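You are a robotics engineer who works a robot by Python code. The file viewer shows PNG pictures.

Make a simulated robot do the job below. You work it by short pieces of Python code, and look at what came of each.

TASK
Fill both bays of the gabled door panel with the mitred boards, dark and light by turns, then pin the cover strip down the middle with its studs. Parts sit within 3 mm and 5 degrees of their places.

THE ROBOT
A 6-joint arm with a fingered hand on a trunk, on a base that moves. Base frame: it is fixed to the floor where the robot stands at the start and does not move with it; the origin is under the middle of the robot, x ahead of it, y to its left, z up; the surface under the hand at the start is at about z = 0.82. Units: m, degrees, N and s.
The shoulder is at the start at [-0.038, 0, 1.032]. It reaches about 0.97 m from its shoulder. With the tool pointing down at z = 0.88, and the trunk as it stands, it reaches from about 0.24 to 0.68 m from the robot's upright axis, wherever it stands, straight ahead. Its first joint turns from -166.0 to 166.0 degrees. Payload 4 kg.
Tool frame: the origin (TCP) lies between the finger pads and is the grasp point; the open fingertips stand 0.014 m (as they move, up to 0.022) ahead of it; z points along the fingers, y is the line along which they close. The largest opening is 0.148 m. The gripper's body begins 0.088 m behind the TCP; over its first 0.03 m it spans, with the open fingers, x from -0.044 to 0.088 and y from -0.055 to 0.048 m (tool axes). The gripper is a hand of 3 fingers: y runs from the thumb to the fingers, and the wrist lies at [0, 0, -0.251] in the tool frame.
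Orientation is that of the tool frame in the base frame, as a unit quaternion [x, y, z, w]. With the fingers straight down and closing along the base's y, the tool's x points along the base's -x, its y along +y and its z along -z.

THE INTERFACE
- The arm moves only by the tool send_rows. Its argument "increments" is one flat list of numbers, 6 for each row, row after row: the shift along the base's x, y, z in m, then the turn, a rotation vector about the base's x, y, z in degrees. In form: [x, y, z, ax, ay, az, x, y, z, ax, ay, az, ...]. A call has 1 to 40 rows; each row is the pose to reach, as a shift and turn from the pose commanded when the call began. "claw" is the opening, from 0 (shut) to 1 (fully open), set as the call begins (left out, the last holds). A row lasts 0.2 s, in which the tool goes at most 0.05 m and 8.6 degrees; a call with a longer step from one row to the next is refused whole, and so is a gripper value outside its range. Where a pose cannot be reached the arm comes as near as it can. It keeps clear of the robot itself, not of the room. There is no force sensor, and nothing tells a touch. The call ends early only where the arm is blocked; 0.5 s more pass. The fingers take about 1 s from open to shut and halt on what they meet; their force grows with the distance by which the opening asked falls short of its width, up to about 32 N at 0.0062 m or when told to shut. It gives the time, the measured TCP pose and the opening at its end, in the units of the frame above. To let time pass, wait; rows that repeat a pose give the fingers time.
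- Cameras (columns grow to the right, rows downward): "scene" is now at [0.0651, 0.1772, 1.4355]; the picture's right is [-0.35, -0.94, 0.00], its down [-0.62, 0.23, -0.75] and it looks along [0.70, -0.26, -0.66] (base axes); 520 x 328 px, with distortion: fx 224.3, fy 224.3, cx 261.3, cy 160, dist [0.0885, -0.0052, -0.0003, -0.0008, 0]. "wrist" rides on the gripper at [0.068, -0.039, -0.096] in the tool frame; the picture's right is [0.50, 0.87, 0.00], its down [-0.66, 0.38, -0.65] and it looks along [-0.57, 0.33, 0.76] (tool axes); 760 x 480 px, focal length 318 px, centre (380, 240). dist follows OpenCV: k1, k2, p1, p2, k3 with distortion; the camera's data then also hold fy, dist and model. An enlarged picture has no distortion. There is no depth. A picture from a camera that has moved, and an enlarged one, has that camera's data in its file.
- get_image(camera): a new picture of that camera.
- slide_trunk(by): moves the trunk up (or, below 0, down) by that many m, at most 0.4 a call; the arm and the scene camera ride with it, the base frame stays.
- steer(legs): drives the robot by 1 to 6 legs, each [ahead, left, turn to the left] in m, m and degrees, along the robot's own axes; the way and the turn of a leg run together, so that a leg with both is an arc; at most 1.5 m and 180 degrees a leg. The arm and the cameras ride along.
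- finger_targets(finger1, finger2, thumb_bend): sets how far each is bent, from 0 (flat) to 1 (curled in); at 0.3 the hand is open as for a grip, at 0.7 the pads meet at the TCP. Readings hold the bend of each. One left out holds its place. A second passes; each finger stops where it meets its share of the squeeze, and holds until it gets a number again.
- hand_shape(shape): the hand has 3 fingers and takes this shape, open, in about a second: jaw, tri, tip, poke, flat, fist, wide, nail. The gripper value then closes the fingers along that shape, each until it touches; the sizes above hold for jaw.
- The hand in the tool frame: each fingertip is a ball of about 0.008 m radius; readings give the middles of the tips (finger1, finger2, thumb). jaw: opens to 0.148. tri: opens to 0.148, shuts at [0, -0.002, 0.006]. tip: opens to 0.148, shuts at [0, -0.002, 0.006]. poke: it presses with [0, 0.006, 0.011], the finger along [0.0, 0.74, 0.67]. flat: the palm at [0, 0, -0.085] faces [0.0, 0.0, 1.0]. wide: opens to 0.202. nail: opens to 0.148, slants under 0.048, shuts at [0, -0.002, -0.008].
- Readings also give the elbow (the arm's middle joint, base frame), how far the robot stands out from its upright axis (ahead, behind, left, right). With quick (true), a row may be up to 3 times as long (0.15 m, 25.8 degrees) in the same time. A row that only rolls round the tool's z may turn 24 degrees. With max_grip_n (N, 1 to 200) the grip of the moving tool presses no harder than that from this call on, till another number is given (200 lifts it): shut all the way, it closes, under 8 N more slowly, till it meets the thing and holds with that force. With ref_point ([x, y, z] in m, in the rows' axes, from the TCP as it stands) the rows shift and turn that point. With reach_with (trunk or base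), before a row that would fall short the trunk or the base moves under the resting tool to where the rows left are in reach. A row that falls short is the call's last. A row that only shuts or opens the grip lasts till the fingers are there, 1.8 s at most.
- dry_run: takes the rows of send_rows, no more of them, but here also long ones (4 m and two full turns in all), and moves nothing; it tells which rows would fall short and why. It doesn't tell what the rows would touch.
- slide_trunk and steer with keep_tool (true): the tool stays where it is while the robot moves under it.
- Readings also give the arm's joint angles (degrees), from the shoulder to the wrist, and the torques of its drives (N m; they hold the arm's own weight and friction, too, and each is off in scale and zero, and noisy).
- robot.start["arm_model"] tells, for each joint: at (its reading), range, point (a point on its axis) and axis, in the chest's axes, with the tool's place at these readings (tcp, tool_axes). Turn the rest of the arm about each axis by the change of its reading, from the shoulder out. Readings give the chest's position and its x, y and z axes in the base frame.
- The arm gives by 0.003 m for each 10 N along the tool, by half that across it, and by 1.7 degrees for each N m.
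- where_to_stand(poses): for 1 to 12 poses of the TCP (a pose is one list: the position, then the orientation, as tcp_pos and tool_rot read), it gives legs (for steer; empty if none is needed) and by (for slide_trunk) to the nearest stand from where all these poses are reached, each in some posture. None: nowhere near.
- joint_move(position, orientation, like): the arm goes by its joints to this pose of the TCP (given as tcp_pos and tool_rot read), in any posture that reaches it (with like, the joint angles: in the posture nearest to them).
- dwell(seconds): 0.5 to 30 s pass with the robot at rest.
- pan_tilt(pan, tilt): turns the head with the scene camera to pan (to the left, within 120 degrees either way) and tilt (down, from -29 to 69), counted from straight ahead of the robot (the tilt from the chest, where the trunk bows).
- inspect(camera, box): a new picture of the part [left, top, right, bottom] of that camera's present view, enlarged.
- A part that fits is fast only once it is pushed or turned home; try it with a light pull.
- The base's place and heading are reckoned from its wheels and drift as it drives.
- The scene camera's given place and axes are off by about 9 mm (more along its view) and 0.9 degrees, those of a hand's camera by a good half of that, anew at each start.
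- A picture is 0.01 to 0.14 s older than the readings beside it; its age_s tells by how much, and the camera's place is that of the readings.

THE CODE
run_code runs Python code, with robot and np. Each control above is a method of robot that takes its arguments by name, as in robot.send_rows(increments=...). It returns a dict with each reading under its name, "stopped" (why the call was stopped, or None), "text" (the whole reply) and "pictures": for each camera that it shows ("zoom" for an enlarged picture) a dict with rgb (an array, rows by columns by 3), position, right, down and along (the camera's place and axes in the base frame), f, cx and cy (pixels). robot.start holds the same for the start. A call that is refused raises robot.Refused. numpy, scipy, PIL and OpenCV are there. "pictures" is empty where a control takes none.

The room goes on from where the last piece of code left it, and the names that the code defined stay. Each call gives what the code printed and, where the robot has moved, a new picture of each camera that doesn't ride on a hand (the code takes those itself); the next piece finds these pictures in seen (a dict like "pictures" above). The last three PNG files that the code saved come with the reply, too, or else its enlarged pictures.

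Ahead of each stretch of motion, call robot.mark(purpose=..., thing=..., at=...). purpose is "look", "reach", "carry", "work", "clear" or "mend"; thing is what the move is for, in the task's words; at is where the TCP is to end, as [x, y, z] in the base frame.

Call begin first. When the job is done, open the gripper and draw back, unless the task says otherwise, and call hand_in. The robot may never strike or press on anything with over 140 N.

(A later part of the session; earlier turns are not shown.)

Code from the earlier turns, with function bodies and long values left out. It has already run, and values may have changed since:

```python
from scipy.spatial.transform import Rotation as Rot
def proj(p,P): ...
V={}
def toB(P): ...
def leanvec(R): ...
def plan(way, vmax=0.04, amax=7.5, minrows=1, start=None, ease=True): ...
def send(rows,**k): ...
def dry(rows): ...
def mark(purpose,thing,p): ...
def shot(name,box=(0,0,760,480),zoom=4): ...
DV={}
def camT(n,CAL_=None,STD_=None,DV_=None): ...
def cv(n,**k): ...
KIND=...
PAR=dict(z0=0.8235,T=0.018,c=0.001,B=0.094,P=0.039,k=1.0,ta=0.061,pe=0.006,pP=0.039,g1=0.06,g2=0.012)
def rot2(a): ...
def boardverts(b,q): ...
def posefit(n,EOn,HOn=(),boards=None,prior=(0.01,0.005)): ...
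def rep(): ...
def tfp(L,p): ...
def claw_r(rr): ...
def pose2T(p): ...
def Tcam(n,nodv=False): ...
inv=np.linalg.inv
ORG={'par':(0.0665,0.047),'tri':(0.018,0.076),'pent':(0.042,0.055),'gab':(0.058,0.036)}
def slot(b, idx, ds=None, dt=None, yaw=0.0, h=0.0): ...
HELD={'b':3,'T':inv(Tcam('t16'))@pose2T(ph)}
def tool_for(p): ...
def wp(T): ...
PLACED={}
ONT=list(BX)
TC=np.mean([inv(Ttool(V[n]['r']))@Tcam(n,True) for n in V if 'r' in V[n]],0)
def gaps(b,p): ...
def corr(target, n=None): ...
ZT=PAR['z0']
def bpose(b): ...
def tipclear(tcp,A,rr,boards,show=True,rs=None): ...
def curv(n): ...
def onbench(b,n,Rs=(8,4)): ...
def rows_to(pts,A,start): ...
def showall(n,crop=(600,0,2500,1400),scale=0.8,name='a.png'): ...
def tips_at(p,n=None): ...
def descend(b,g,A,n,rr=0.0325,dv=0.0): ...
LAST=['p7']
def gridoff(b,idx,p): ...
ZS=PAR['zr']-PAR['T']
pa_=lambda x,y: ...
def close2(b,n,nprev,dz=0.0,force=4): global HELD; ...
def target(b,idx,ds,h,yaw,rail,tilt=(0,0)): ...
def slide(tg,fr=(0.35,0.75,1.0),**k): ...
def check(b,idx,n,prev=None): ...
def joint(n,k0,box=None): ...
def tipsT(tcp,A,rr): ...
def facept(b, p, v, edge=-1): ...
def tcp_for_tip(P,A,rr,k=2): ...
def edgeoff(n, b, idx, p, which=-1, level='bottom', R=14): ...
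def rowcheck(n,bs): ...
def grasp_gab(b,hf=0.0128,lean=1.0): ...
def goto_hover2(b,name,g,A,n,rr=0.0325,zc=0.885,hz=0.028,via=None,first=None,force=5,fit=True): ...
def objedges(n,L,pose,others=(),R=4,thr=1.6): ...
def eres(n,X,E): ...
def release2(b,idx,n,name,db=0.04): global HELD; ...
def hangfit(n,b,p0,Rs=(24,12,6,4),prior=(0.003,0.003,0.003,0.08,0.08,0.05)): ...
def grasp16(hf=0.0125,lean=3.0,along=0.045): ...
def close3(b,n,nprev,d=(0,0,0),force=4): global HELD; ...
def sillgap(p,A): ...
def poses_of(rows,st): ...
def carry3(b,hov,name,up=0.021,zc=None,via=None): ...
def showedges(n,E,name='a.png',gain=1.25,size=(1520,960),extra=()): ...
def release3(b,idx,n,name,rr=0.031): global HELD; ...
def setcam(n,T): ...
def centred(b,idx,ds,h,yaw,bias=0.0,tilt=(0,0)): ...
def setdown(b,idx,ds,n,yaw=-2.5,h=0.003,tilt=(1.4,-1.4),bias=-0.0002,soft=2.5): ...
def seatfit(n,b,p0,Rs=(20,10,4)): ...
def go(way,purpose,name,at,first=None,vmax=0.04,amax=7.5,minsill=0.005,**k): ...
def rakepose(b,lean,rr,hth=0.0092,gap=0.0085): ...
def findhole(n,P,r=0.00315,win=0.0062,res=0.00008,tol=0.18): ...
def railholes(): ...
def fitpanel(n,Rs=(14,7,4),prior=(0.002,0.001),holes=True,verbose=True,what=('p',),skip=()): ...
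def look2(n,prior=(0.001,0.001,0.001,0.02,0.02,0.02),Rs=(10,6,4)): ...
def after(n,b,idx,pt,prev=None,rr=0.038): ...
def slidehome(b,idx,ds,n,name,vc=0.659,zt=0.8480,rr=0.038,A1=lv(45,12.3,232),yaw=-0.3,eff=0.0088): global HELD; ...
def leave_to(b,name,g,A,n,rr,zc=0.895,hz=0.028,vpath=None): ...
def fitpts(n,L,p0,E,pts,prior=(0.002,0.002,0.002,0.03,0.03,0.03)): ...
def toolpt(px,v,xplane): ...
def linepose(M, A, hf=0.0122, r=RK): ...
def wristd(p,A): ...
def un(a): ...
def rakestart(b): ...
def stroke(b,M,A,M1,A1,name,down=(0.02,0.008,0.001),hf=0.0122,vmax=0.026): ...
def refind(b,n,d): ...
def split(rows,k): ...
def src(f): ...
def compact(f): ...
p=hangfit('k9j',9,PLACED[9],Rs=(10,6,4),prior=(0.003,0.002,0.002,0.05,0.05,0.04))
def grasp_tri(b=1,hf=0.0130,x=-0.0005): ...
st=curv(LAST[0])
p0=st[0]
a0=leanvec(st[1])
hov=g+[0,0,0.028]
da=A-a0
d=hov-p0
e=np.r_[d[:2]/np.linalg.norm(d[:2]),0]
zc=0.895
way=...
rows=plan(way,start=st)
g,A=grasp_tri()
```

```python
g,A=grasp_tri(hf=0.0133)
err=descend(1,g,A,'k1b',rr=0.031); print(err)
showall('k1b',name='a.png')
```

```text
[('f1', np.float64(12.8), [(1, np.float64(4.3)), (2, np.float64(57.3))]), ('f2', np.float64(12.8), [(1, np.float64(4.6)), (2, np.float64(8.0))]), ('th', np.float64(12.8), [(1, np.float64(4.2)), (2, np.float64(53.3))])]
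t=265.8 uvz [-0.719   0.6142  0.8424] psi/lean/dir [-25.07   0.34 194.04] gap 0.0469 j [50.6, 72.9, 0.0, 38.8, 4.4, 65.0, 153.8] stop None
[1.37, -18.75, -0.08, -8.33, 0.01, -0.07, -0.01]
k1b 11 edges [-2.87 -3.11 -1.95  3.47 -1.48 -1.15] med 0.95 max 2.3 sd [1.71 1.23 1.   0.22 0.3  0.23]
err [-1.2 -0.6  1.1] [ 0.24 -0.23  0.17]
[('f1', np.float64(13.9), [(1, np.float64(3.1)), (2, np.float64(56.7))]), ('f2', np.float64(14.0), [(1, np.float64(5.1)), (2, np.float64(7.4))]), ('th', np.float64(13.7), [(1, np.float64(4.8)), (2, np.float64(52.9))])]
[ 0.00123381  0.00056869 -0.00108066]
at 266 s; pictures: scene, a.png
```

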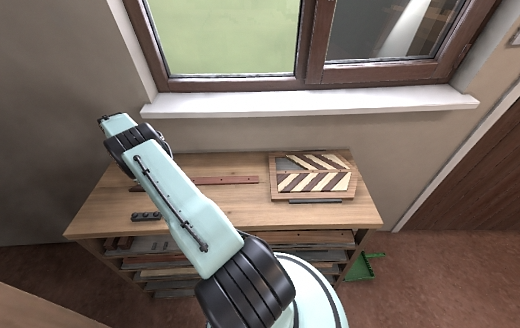

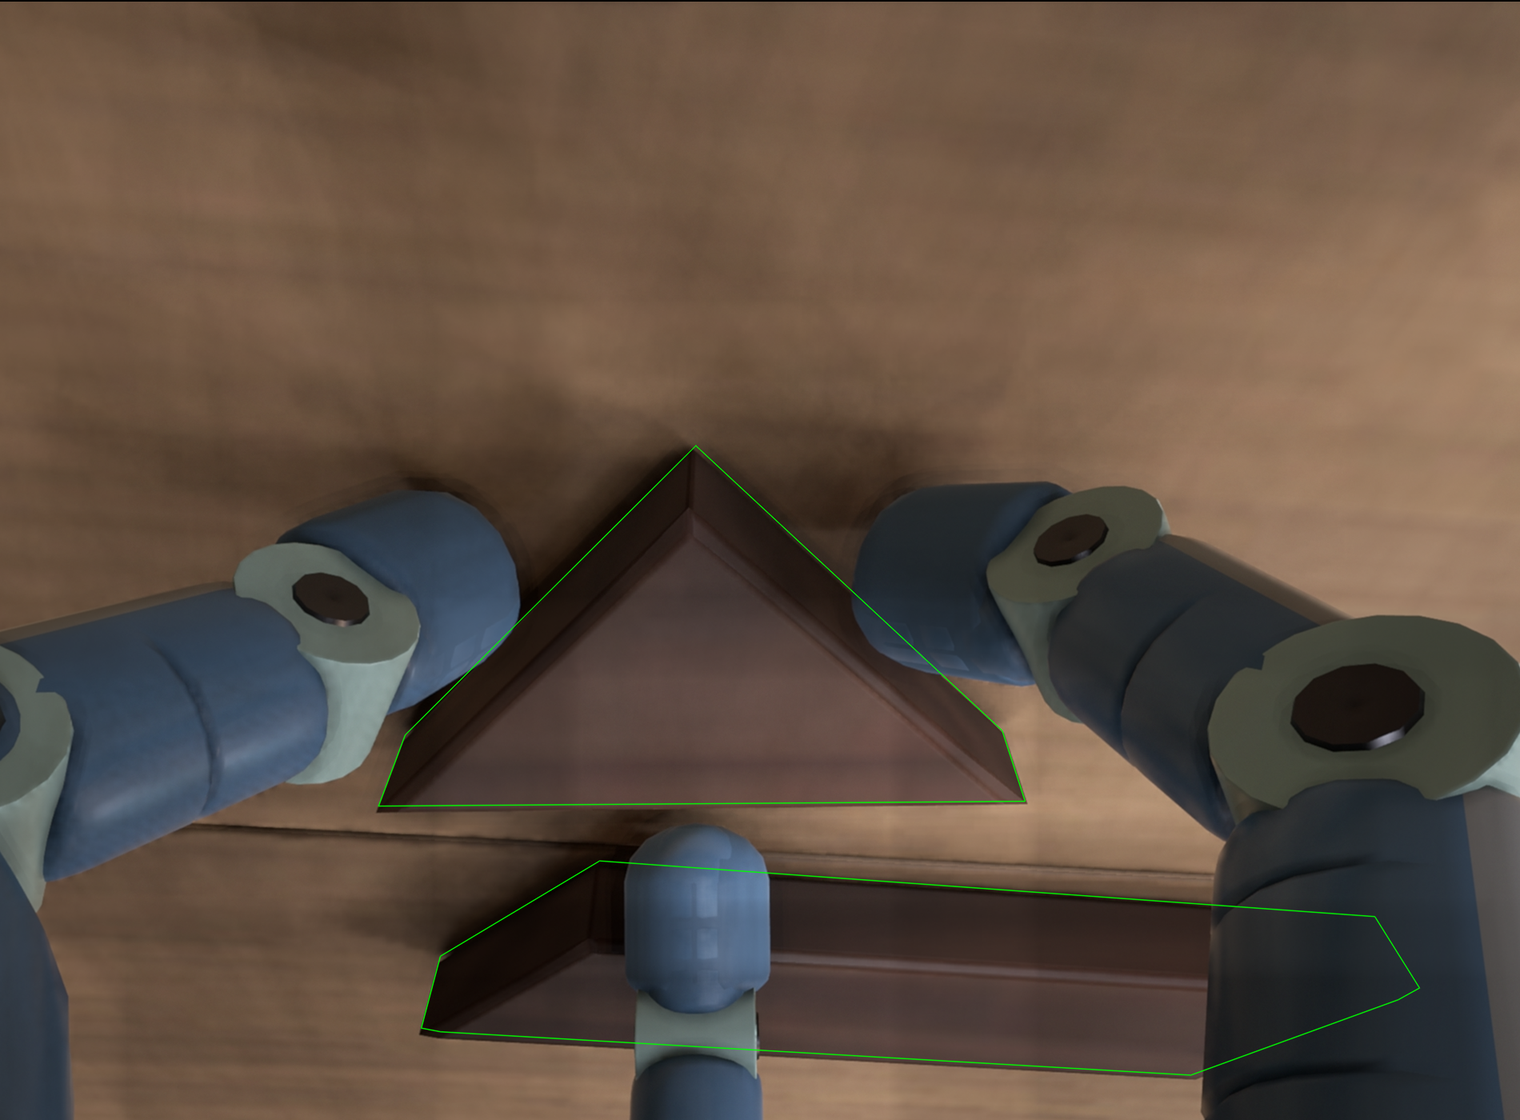

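```python
p=close3(1,'k1c','k1b',d=(0.0007,0.0,-0.001)); print(p)
showall('k1c',name='a.png')
```

```text
t=266.7 uvz [-0.7167  0.614   0.8414] psi/lean/dir [-25.07   0.34 194.04] gap 0.0308 j [50.7, 72.8, 0.0, 39.2, 4.4, 64.7, 153.8] stop None
[[0.0221, 0.0135, 0.0071], [-0.0226, 0.0125, 0.0068], [0.0002, -0.0247, 0.0066]] [1.52, -18.79, -0.2, -7.83, -0.01, 0.22, -0.01]
t=267.0 uvz [-0.7165  0.6139  0.841 ] psi/lean/dir [-25.07   0.34 194.04] gap 0.0329 j [50.7, 72.8, 0.0, 39.2, 4.4, 64.7, 153.8] stop None
[[0.0216, 0.0125, 0.0062], [-0.0226, 0.0125, 0.0068], [-0.0001, -0.0234, 0.0062]] [1.52, -18.71, -0.38, -8.34, 0.01, 0.07, 0.0]
k1c 10 edges [-1.3   1.21  0.87  2.06  0.84 -0.47] med 0.52 max 2.1 sd [1.09 1.33 0.76 0.31 0.23 0.2 ]
 fit k1c 4 edges pos [-0.71561  0.61418  0.82484] ang [  -1.11   -0.53 -129.45] res 0.36 1.2 sd [ 0.08  0.26  0.33 13.24  5.46  3.68]
tips above bottom [np.float64(0.0099), np.float64(0.0092), np.float64(0.0097)] piece in tool [0.     0.0004 0.016 ]
[-0.71560864  0.61417913  0.82484041 -0.01930814 -0.00919112 -2.25941405]
at 267 s; pictures: scene, a.png
```

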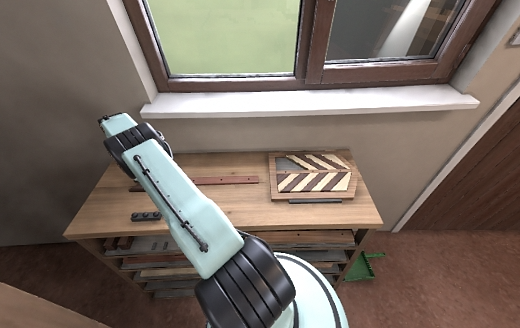

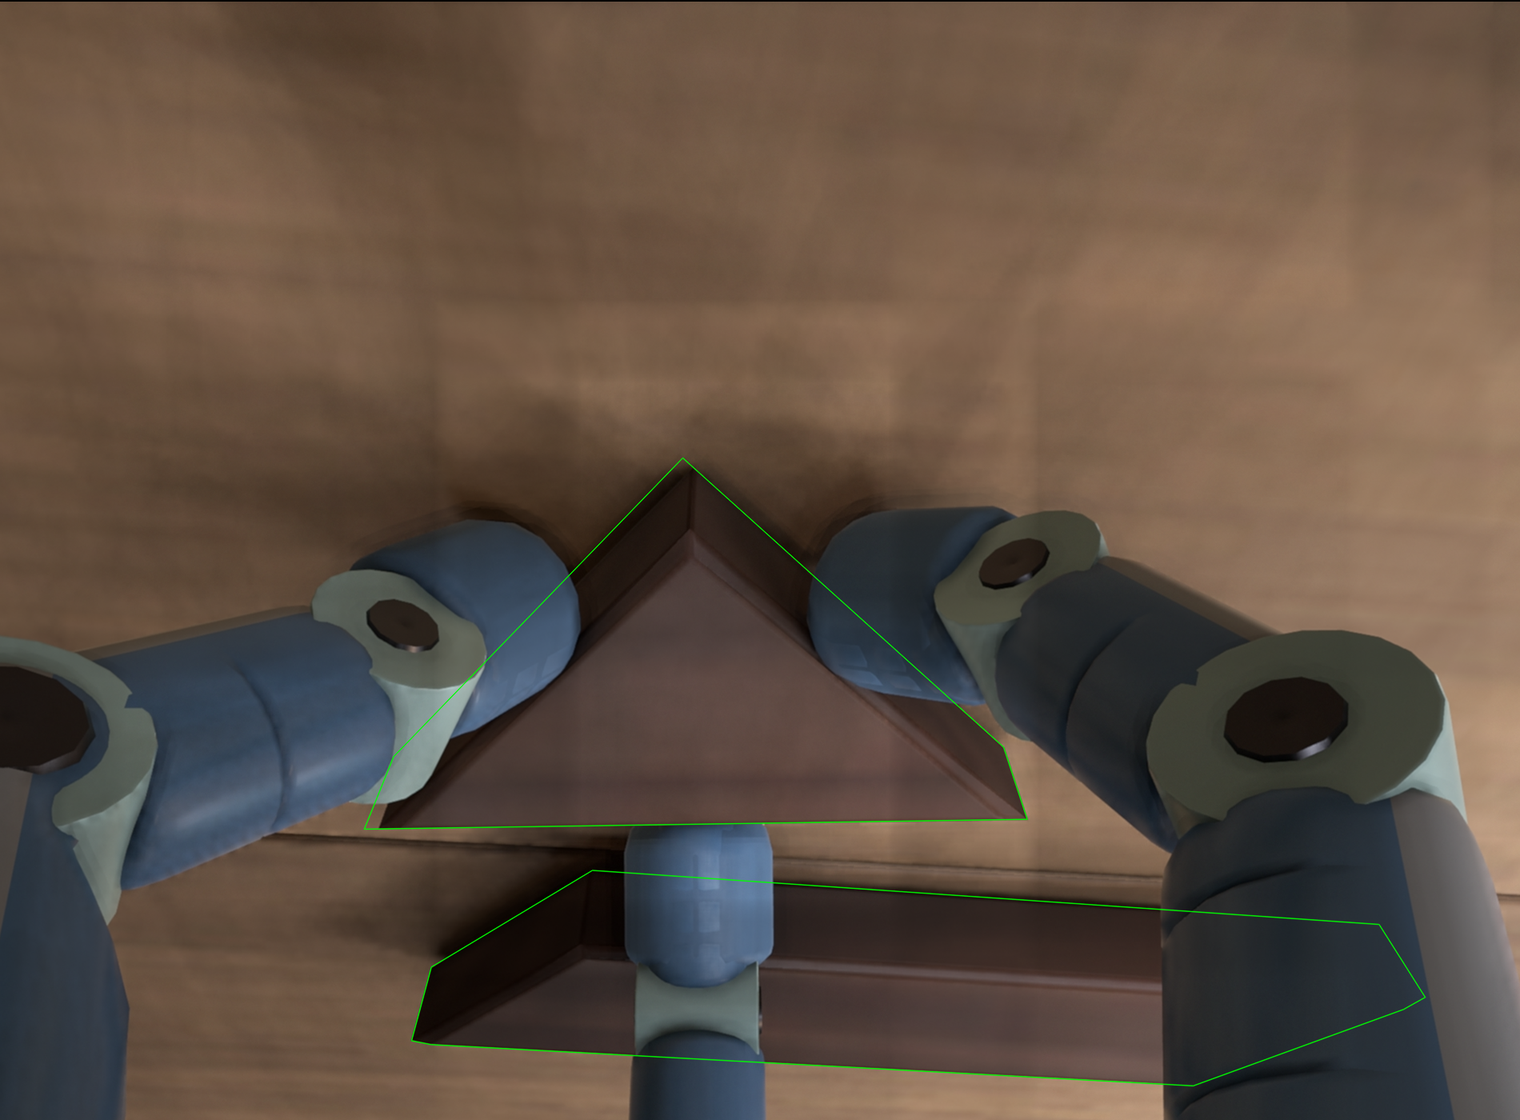

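```python
L=boardverts(1,PAR); print((L*1000).round(1))
px=lambda x,y: np.array([600+x/0.8,y/0.8])
c=cv('k1c'); X=tfp(L,bpose(1)); print(((proj(c,X)[0]-[600,0])*0.8).round(0))
```

```text
[[-18.  -18.3   0. ]
 [ 43.4 -18.3   0. ]
 [-18.   42.9   0. ]
 [-18.  -18.3  15. ]
 [ 43.4 -18.3  15. ]
 [-18.   42.9  15. ]
 [-16.5 -16.9  16.5]
 [ 39.8 -16.9  16.5]
 [-16.5  39.3  16.5]]
[[ 687.  448.]
 [ 393.  743.]
 [1001.  737.]
 [ 683.  509.]
 [ 365.  816.]
 [1024.  809.]
 [ 684.  534.]
 [ 387.  815.]
 [1001.  809.]]
at 267 s; pictures: none, as the robot has not moved
```

```python
from PIL import Image
im=V['k1c']['rgb'][520:1080,1020:1940].astype(float); im=np.clip(255*(im/255*2.2)**0.8,0,255).astype(np.uint8)
Image.fromarray(im).resize((1840,1120),Image.BICUBIC).save('a.png')
```

```text
at 267 s; pictures: a.png
```

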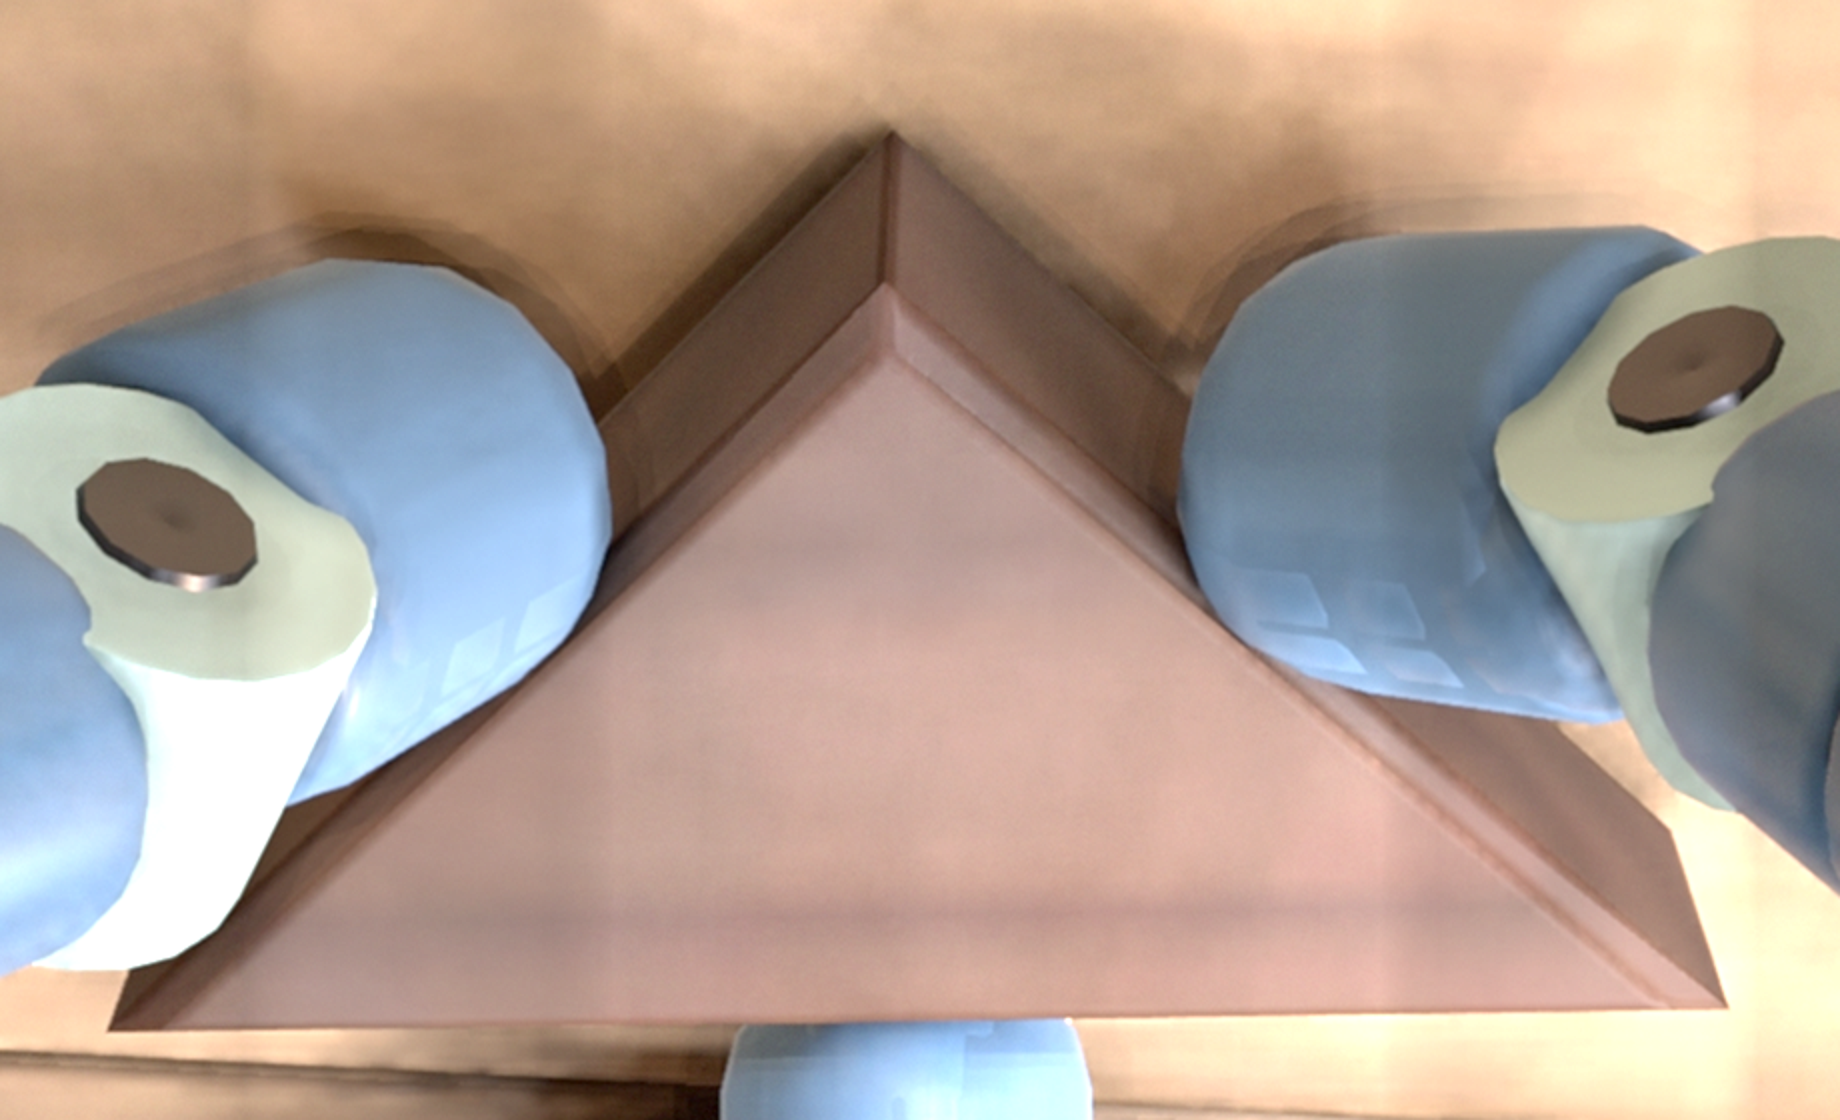

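```python
px=lambda x,y: np.array([1020+x/2-0.25,520+y/2-0.25])
TRIPTS=[(0,px(892,130)),(3,px(886,283)),(4,px(108,1031)),(5,px(1728,1008)),(2,px(1669,829))]
p=fitpts('k1c',L,bpose(1),[],TRIPTS); print(p[:3],np.degrees(p[3:]))
HELD['T']=inv(Tcam('k1c'))@pose2T(p); HELD['p']=p; HELD['n']='k1c'
print('tips above bottom',(tips_at(p)[:,2]-p[2]).round(4),(TC@HELD['T'])[:3,3].round(4))
def tritarget(h,rail=0.002,bot=0.002,yaw=0.0,tilt=(0,0)):
    tg=slot(1,0,ds=0,dt=0,yaw=yaw,h=h); tg[3:5]=np.radians(tilt); gp=gaps(1,tg)
    tg[1]+=rail-gp['rail'].min()/1000; tg[0]+=bot-gp['bottom'].min()/1000; return tg
hov=tritarget(0.027); print(hov,gaps(1,hov),gridoff(1,0,hov)); print(wp(tool_for(hov)),tips_at(hov).round(4))
```

```text
[ 0.5 -0.1 -0.3  0.  -0.2  0.2 -0.1  0.1  0.1 -0.2  0.5 -1.3 -0.3 -0.
 -0.1  0.3]
[-0.71444806  0.61239531  0.82293687] [-3.28564905e-02 -1.21873304e-01 -1.29778996e+02]
tips above bottom [0.0119 0.0111 0.0116] [-0.0011  0.0022  0.0179]
[-0.14866506  0.63019085  0.85945309  0.          0.         -0.00131574] {'rail': array([2., 2.]), 'outer': array([], dtype=float64), 'h': array([27., 27., 27.]), 'yaw': np.float64(-0.0), 'bottom': array([2., 2.])} [3.34323545 3.50337672]
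(array([-0.14912569,  0.62771848,  0.87736422]), array([104.66336273,   0.22183479,  -0.14567022])) [[-0.1732  0.6344  0.8713]
 [-0.1305  0.6455  0.8705]
 [-0.1431  0.6051  0.8711]]
at 267 s; pictures: none, as the robot has not moved
```

```python
carry3(1,hov,'dark corner board (triangle)',up=0.024)
p=look2('k1d',prior=(0.001,0.001,0.001,0.02,0.02,0.02),Rs=(10,6,4))
print(gridoff(1,0,p),tips_at(p).round(4))
showall('k1d',name='a.png')
```

```text
sill 0.0357 0.0357 [-0.1491  0.6277  0.8774] [104.66   0.22  -0.15]
21 rows: every row is in reach
t=271.7 uvz [-0.1502  0.6284  0.8771] psi/lean/dir [1.0501e+02 1.1000e-01 2.5908e+02] gap 0.0329 j [102.7, 50.9, 0.0, 90.3, 8.4, 40.1, -33.1] stop None
[[0.0216, 0.0125, 0.0062], [-0.0226, 0.0125, 0.0068], [0.0007, -0.023, 0.0059]] [1.5, -15.05, -0.37, -6.57, -0.03, -0.02, 0.02]
k1d 10 edges 0 holes [-0.61 -1.22 -0.22 -0.08 -1.15  0.03] med 0.2 max 0.5 holeres [] sd [0.9  0.59 0.65 0.1  0.18 0.14]
 fit k1d 5 edges pos [-0.15021  0.63013  0.85923] ang [ 0.02 -0.05  0.1 ] res 0.13 0.3 sd [0.16 0.17 0.29 9.6  7.7  3.25]
  moved in hand [-0.01 -0.    0.13] [-0.11  0.23 -0.28]
{'rail': array([1.89, 2.07]), 'outer': array([], dtype=float64), 'h': array([26.8, 26.8, 26.8]), 'yaw': np.float64(-0.17), 'bottom': array([0.33, 0.51])}
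[1.36997312 2.10003861] [[-0.1748  0.6341  0.8708]
 [-0.1322  0.6456  0.8703]
 [-0.1454  0.6053  0.871 ]]
at 272 s; pictures: scene, a.png
```

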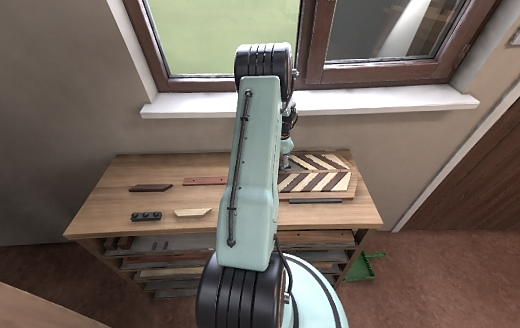

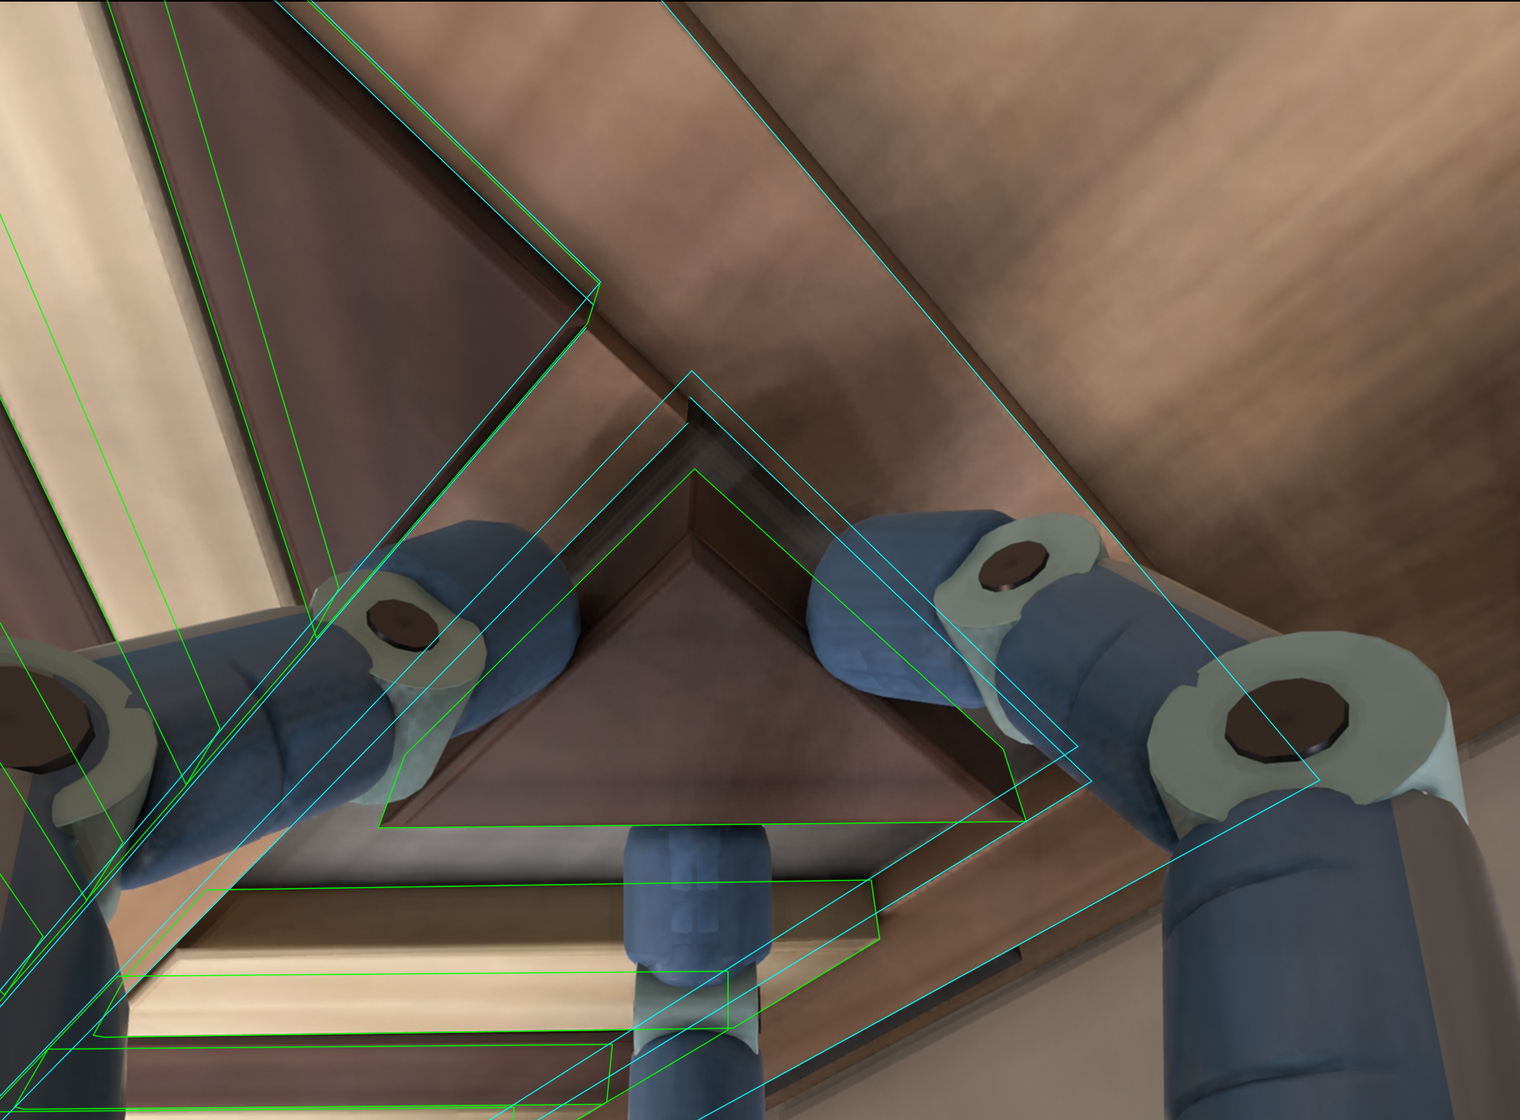

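```python
tg=tritarget(0.0150,rail=0.0016,bot=0.0014); print(tips_at(tg).round(4))
d,rv=corr(tg); print(d*1000,rv)
r=send([np.r_[toB([d[0],d[1],d[2]*f]),toB(rv)] for f in (0.3,0.7,0.92,1.0)],claw=0.0,max_grip_n=2); print(r['fingertips'],r['joint torques'])
p=look2('k1e',prior=(0.001,0.001,0.001,0.02,0.02,0.02),Rs=(10,6,4))
print(gridoff(1,0,p),tips_at(p).round(4))
showall('k1e',name='a.png')
```

```text
[[-0.1739  0.6338  0.8591]
 [-0.1312  0.6452  0.8585]
 [-0.1445  0.6049  0.8592]]
[  0.94838996  -0.33347563 -11.7766065 ] [-0.02340411  0.04910235 -0.17128918]
t=273.0 uvz [-0.1482  0.6264  0.8633] psi/lean/dir [104.96   0.   180.  ] gap 0.0355 j [102.7, 52.3, 0.0, 90.3, 8.6, 38.9, -33.3] stop None
[[0.0211, 0.0134, 0.0055], [-0.0229, 0.013, 0.0058], [-0.0005, -0.0239, 0.0055]] [1.4, -16.09, -0.46, -6.06, 0.03, 0.11, 0.02]
k1e 10 edges 0 holes [-0.07 -0.57 -1.48 -0.62 -0.82 -0.02] med 0.12 max 0.5 holeres [] sd [0.84 0.58 0.52 0.1  0.16 0.13]
 fit k1e 5 edges pos [-0.14966  0.62891  0.84621] ang [-0.88  0.35 -1.14] res 0.42 1.1 sd [0.18 0.21 0.33 9.87 8.1  3.38]
  moved in hand [-0.54  0.36  0.24] [-0.72  0.36 -1.1 ]
{'rail': array([ 1.06, -0.08]), 'outer': array([], dtype=float64), 'h': array([14.1, 13.8, 13.2]), 'yaw': np.float64(1.06), 'bottom': array([0.67, 1.8 ])}
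[3.37114844 0.07810145] [[-0.1735  0.6336  0.8583]
 [-0.1309  0.6446  0.858 ]
 [-0.143   0.6031  0.8582]]
at 273 s; pictures: scene, a.png
```

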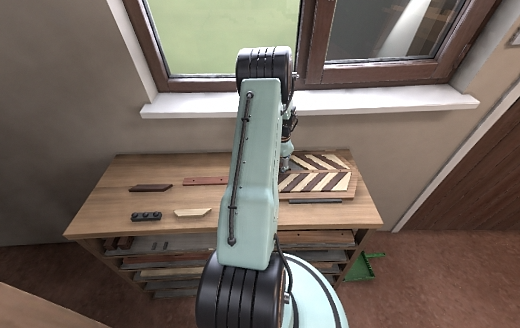

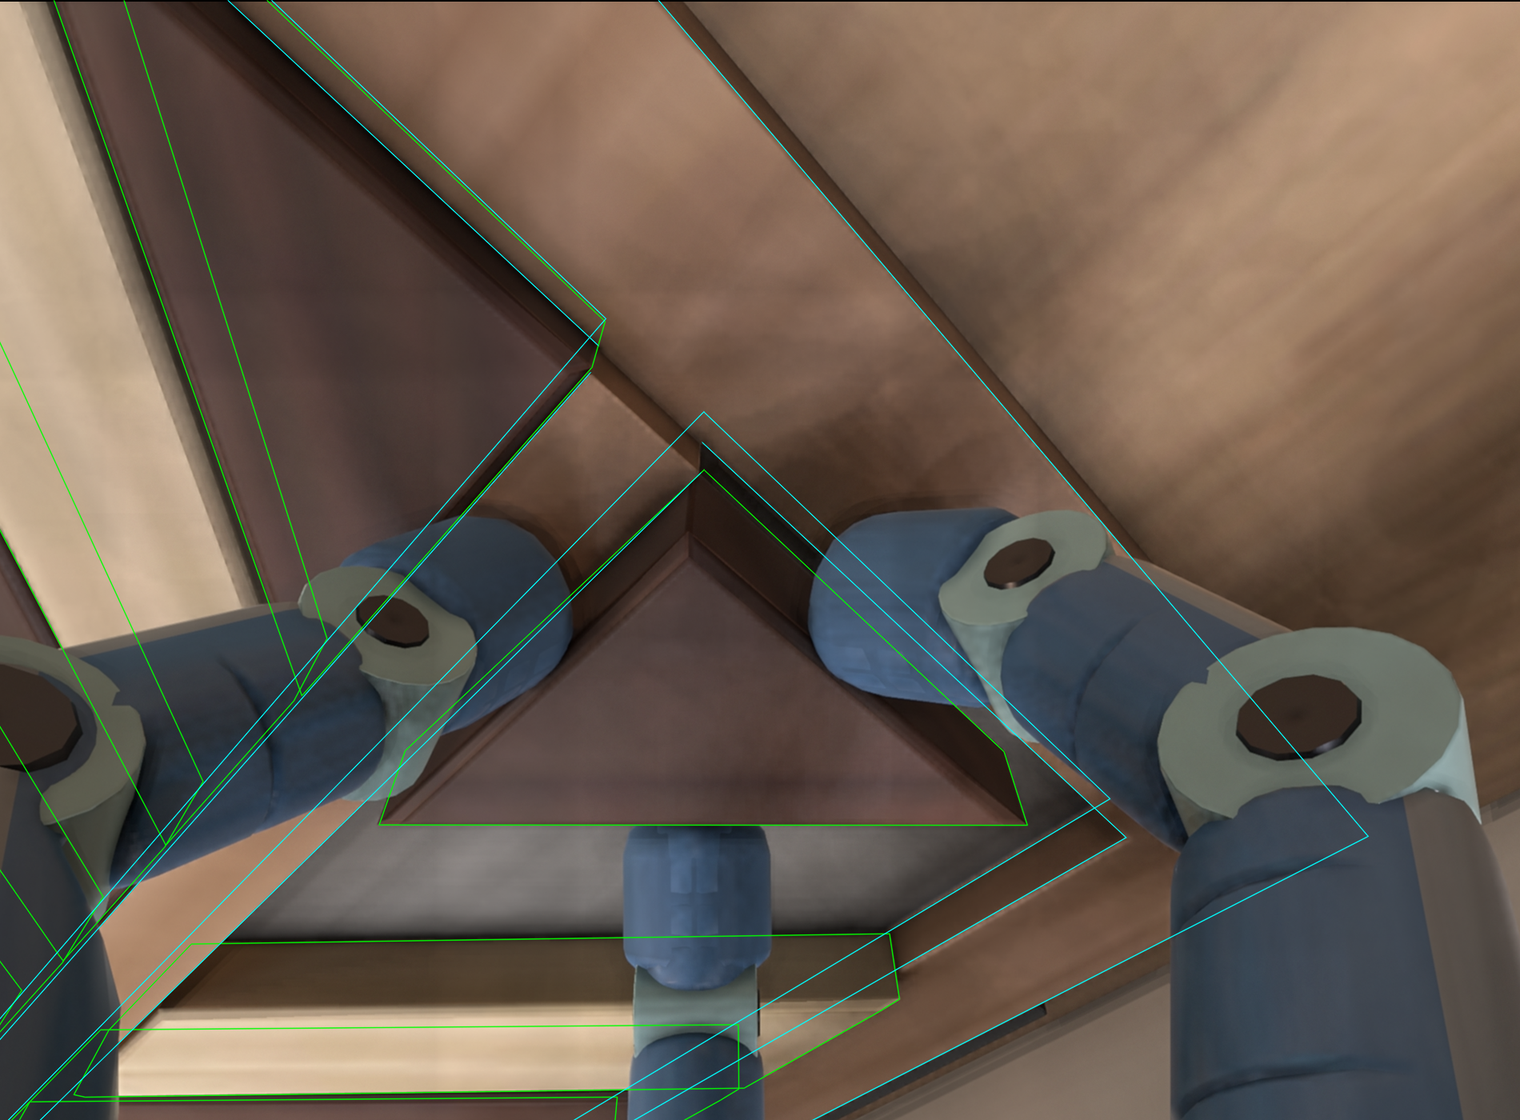

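```python
im=V['k1e']['rgb'][520:1080,1020:1940].astype(float); im=np.clip(255*(im/255*2.6)**0.8,0,255).astype(np.uint8)
Image.fromarray(im).resize((1840,1120),Image.BICUBIC).save('a.png')
```

```text
at 273 s; pictures: a.png
```

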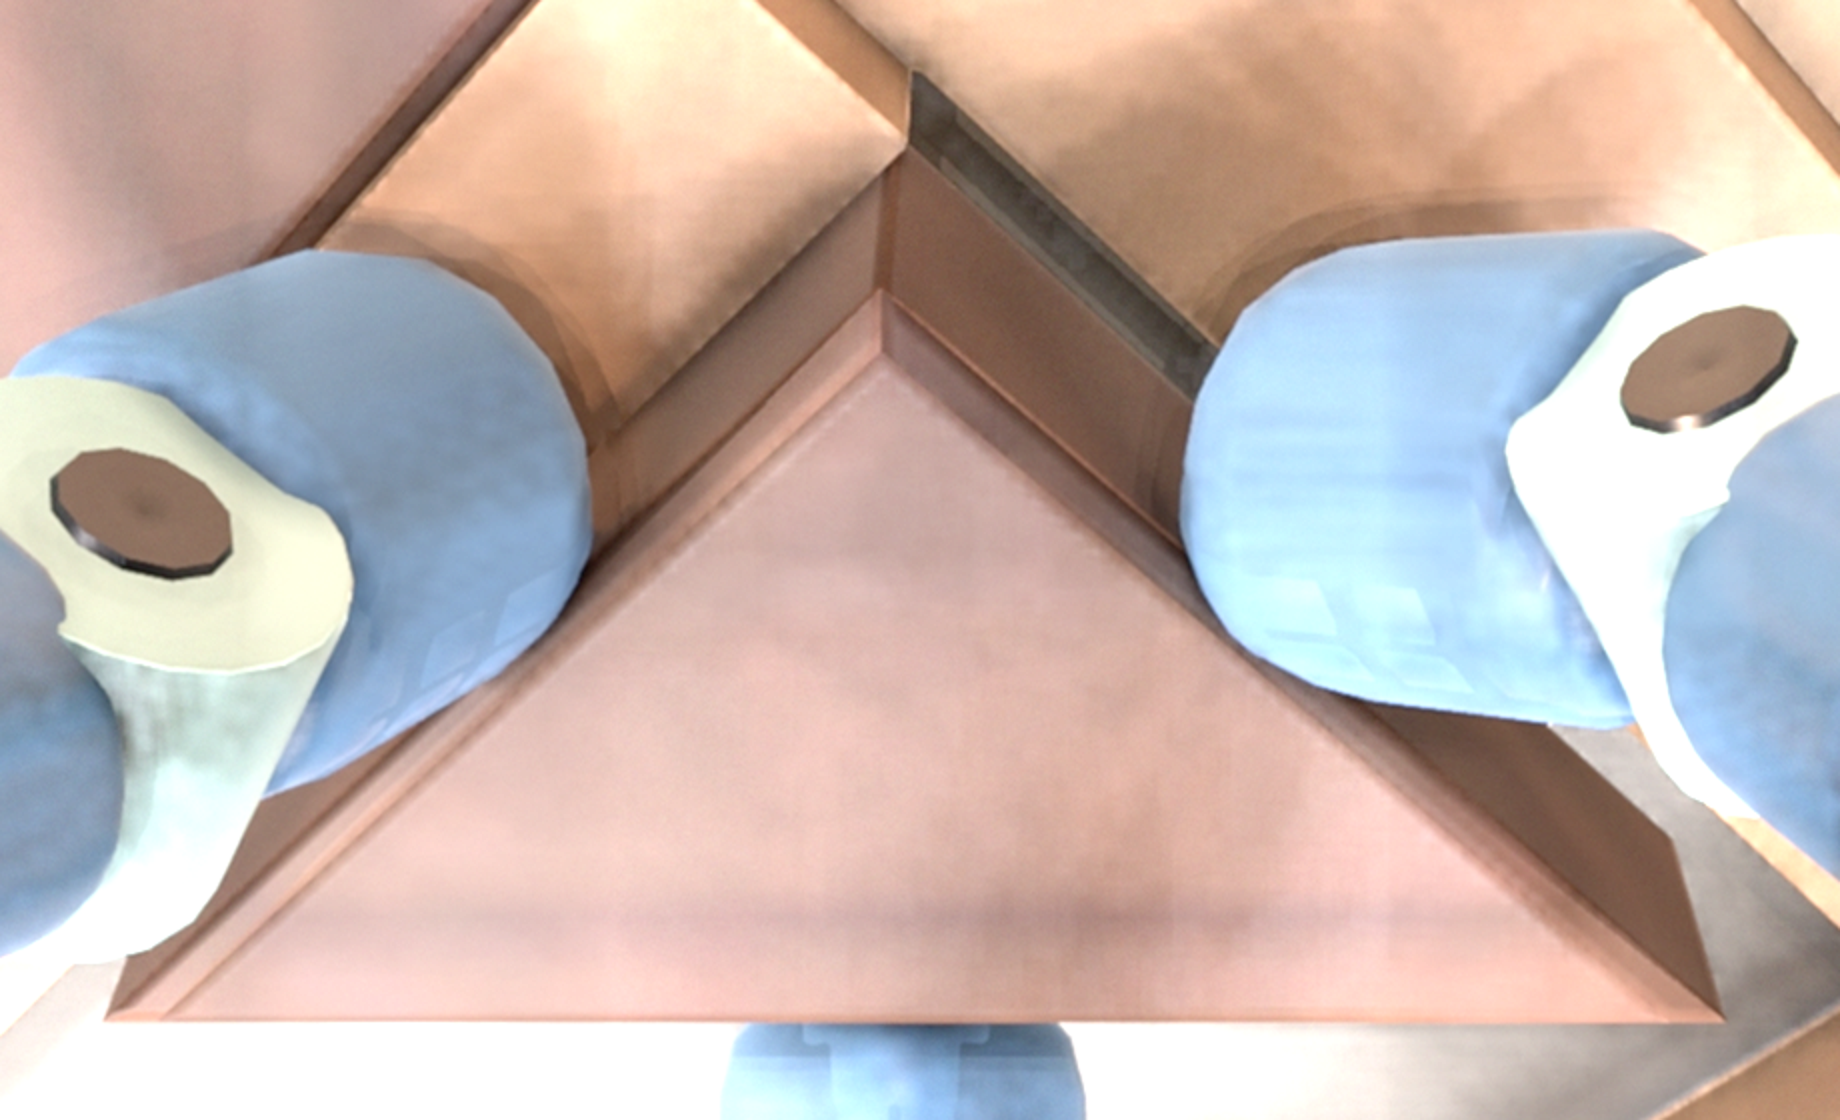

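```python
pts=[(3,px(880,290)),(4,px(104,1021)),(5,px(1724,1023)),(2,px(1670,838))]
p=fitpts('k1e',L,HELD['p'],[],pts); print(gaps(1,p),np.degrees(p[3:]))
gp=gaps(1,p)
if gp['bottom'].min()>0.7:
    HELD['p']=p
    p0=p.copy(); p0[2]=ZS; p0[3:5]=0
    mark('clear','dark corner board (triangle)',curv('k1e')[0]); r=send([[0]*6],claw=claw_r(0.031)); print(r['fingertips'])
    HELD=None; PLACED[1]=p0; shot('k1f'); fitpanel('k1f',Rs=(16,6,4)); LAST[0]='k1f'
    showall('k1f',name='a.png')
```

```text
[ 0.1  0.1 -0.1 -0.  -0.1 -0.3  0.2  0.2  0.2 -0.2 -0.   0.6  0.3  0.7]
{'rail': array([0.23, 0.32]), 'outer': array([], dtype=float64), 'h': array([13.9, 12.9, 14.1]), 'yaw': np.float64(-0.09), 'bottom': array([1.42, 1.51])} [0.21806933 0.90681214 0.01327632]
t=274.0 uvz [-0.1485  0.6265  0.8637] psi/lean/dir [104.96   0.   180.  ] gap 0.0452 j [102.7, 52.2, 0.0, 90.3, 8.6, 38.9, -33.3] stop None
[[0.0258, 0.015, 0.0052], [-0.0273, 0.0146, 0.0056], [0.0, -0.0309, 0.0066]]
k1f 10 edges 0 holes [-0.05 -0.63 -1.36 -0.65 -0.82 -0.03] med 0.13 max 0.6 holeres [] sd [0.84 0.59 0.53 0.1  0.16 0.14]
at 274 s; pictures: scene, a.png
```

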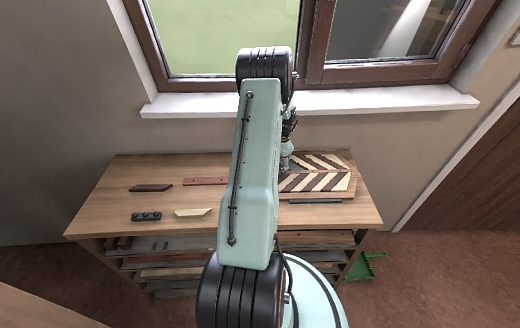

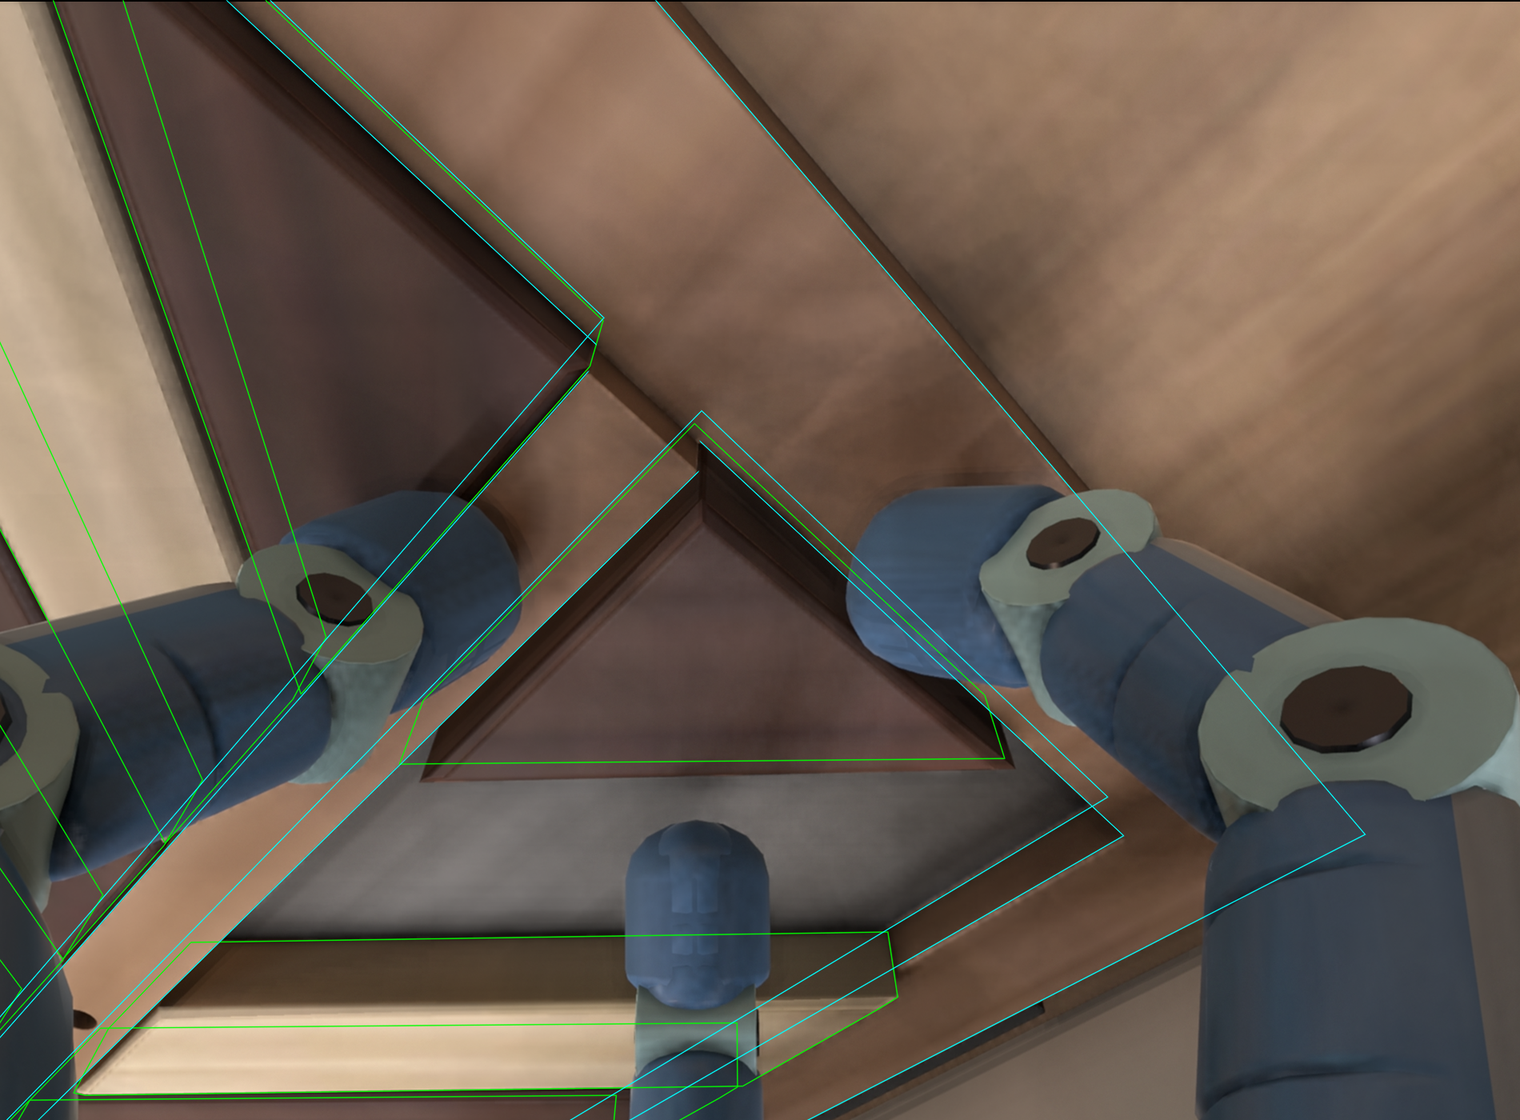

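```python
px8=lambda x,y: np.array([600+x/0.8,y/0.8])
p=fitpts('k1f',L,PLACED[1],[],[(4,px8(420,782)),(5,px8(1015,767)),(6,px8(703,522))],prior=(0.004,0.004,0.002,0.03,0.03,0.05)); print(gaps(1,p),gridoff(1,0,p),np.degrees(p[3:]))
p[2]=ZS; p[3:5]=0; p=seatfit('k1f',1,p,Rs=(6,4)); print(gaps(1,p),gridoff(1,0,p))
PLACED[1]=p
print(bpose(15),KIND[15],ONT, ORG)
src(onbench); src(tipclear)
```

```text
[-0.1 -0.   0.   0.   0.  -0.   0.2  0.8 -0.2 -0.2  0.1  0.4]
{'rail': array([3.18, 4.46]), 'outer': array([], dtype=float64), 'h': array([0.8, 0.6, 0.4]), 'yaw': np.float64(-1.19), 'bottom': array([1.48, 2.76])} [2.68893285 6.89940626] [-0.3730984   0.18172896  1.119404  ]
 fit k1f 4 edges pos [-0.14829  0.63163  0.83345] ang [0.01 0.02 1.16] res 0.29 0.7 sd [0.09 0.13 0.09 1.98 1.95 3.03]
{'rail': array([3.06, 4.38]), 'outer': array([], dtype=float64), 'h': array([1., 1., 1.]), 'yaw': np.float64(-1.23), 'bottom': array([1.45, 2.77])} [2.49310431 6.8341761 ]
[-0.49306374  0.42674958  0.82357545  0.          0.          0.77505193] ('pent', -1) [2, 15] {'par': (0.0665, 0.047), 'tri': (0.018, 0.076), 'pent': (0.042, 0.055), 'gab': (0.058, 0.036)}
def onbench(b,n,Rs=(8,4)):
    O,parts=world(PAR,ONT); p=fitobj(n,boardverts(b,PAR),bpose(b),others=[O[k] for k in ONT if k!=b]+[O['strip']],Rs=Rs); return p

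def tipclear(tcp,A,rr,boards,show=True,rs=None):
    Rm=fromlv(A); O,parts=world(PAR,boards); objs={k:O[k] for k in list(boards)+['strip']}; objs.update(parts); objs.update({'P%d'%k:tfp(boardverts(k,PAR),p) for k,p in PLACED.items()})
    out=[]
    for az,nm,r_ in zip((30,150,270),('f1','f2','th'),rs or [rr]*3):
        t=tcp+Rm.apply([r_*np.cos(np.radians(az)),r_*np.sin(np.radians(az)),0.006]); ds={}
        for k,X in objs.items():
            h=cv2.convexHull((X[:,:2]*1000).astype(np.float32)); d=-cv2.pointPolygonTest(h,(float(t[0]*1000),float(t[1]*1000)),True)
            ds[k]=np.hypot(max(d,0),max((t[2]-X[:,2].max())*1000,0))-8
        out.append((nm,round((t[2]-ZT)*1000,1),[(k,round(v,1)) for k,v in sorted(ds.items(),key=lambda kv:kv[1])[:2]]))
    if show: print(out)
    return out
at 274 s; pictures: none, as the robot has not moved
```

```python
def fingerpush(k,pts,A1,rr,name,lift=0.001,force=10,fr=((0.2,0.4),(0.6,0.78),(1,1)),pf=(0.45,0.8,1.0),go_=True,rr0=None):
    st=curv(LAST[0]); a0=leanvec(st[1]); A1=np.array(A1,float); da=A1-a0; da[0]=(da[0]+180)%360-180
    t0=tipsT(st[0],a0,rr0 or rr)[k]; rows=[]
    if lift: rows.append(np.r_[toB([0,0,lift]),0,0,0]); t0=t0+[0,0,lift]
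    P0=np.array(pts[0])
    for f,fa in fr:
        am=a0+da*fa; t=t0+(P0-t0)*np.array([fa,fa,f]); rows+=list(rows_to([tcp_for_tip(t,am,rr,k)],am,st))
    for P1 in pts[1:]:
        P1=np.array(P1); rows+=list(rows_to([tcp_for_tip(P0+(P1-P0)*f,A1,rr,k) for f in pf],A1,st)); P0=P1
    rows=np.array(rows)
    for x in poses_of(rows,st):
        print(round(sillgap(*x),4),[(t[0],float(t[1]),t[2][0][0],float(t[2][0][1])) for t in tipclear(x[0],x[1],rr,[],show=False)])
    assert min(sillgap(*x) for x in poses_of(rows,st))>0.005
    dr=dry(rows); assert dr['text'].startswith('every'), dr['text']
    if go_:
        mark('work',name,tcp_for_tip(P0,A1,rr,k)); r=send(rows,claw=claw_r(rr),max_grip_n=force); print(r['fingertips'],r['joint torques'])
    return rows
rows=fingerpush(1,[(-0.1300,0.6558,0.8465),(-0.1360,0.6480,0.8462)],(105,5,9),0.044,'dark corner board (triangle)',go_=False,rr0=0.031)
```

```text
0.0371 [('f1', 35.6, 'fb', 9.5), ('f2', 35.7, 'P1', 15.3), ('th', 35.5, 'P3', 1.1)]
0.0287 [('f1', 36.9, 'fb', 11.6), ('f2', 33.1, 'P1', 4.0), ('th', 38.3, 'P3', 3.9)]
0.011 [('f1', 35.4, 'fb', 10.4), ('f2', 28.0, 'P1', 3.7), ('th', 38.3, 'P3', 3.9)]
0.0001 [('f1', 32.4, 'fb', 7.8), ('f2', 22.9, 'P1', 4.4), ('th', 36.1, 'P3', 1.7)]
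0.0036 [('f1', 32.3, 'fb', 9.0), ('f2', 22.8, 'P1', 0.0), ('th', 36.0, 'P3', 1.6)]
0.0062 [('f1', 32.2, 'fb', 10.2), ('f2', 22.7, 'P1', -3.4), ('th', 35.9, 'P3', 1.4)]
0.0078 [('f1', 32.1, 'fb', 10.9), ('f2', 22.6, 'P1', -5.3), ('th', 35.8, 'P3', 1.4)]
Traceback (most recent call last):
  File "code205", line 18, in <module>
    rows=fingerpush(1,[(-0.1300,0.6558,0.8465),(-0.1360,0.6480,0.8462)],(105,5,9),0.044,'dark corner board (triangle)',go_=False,rr0=0.031)
  File "code205", line 13, in fingerpush
    assert min(sillgap(*x) for x in poses_of(rows,st))>0.005
           ^^^^^^^^^^^^^^^^^^^^^^^^^^^^^^^^^^^^^^^^^^^^^^^^^
AssertionError
at 274 s; pictures: none, as the robot has not moved
```

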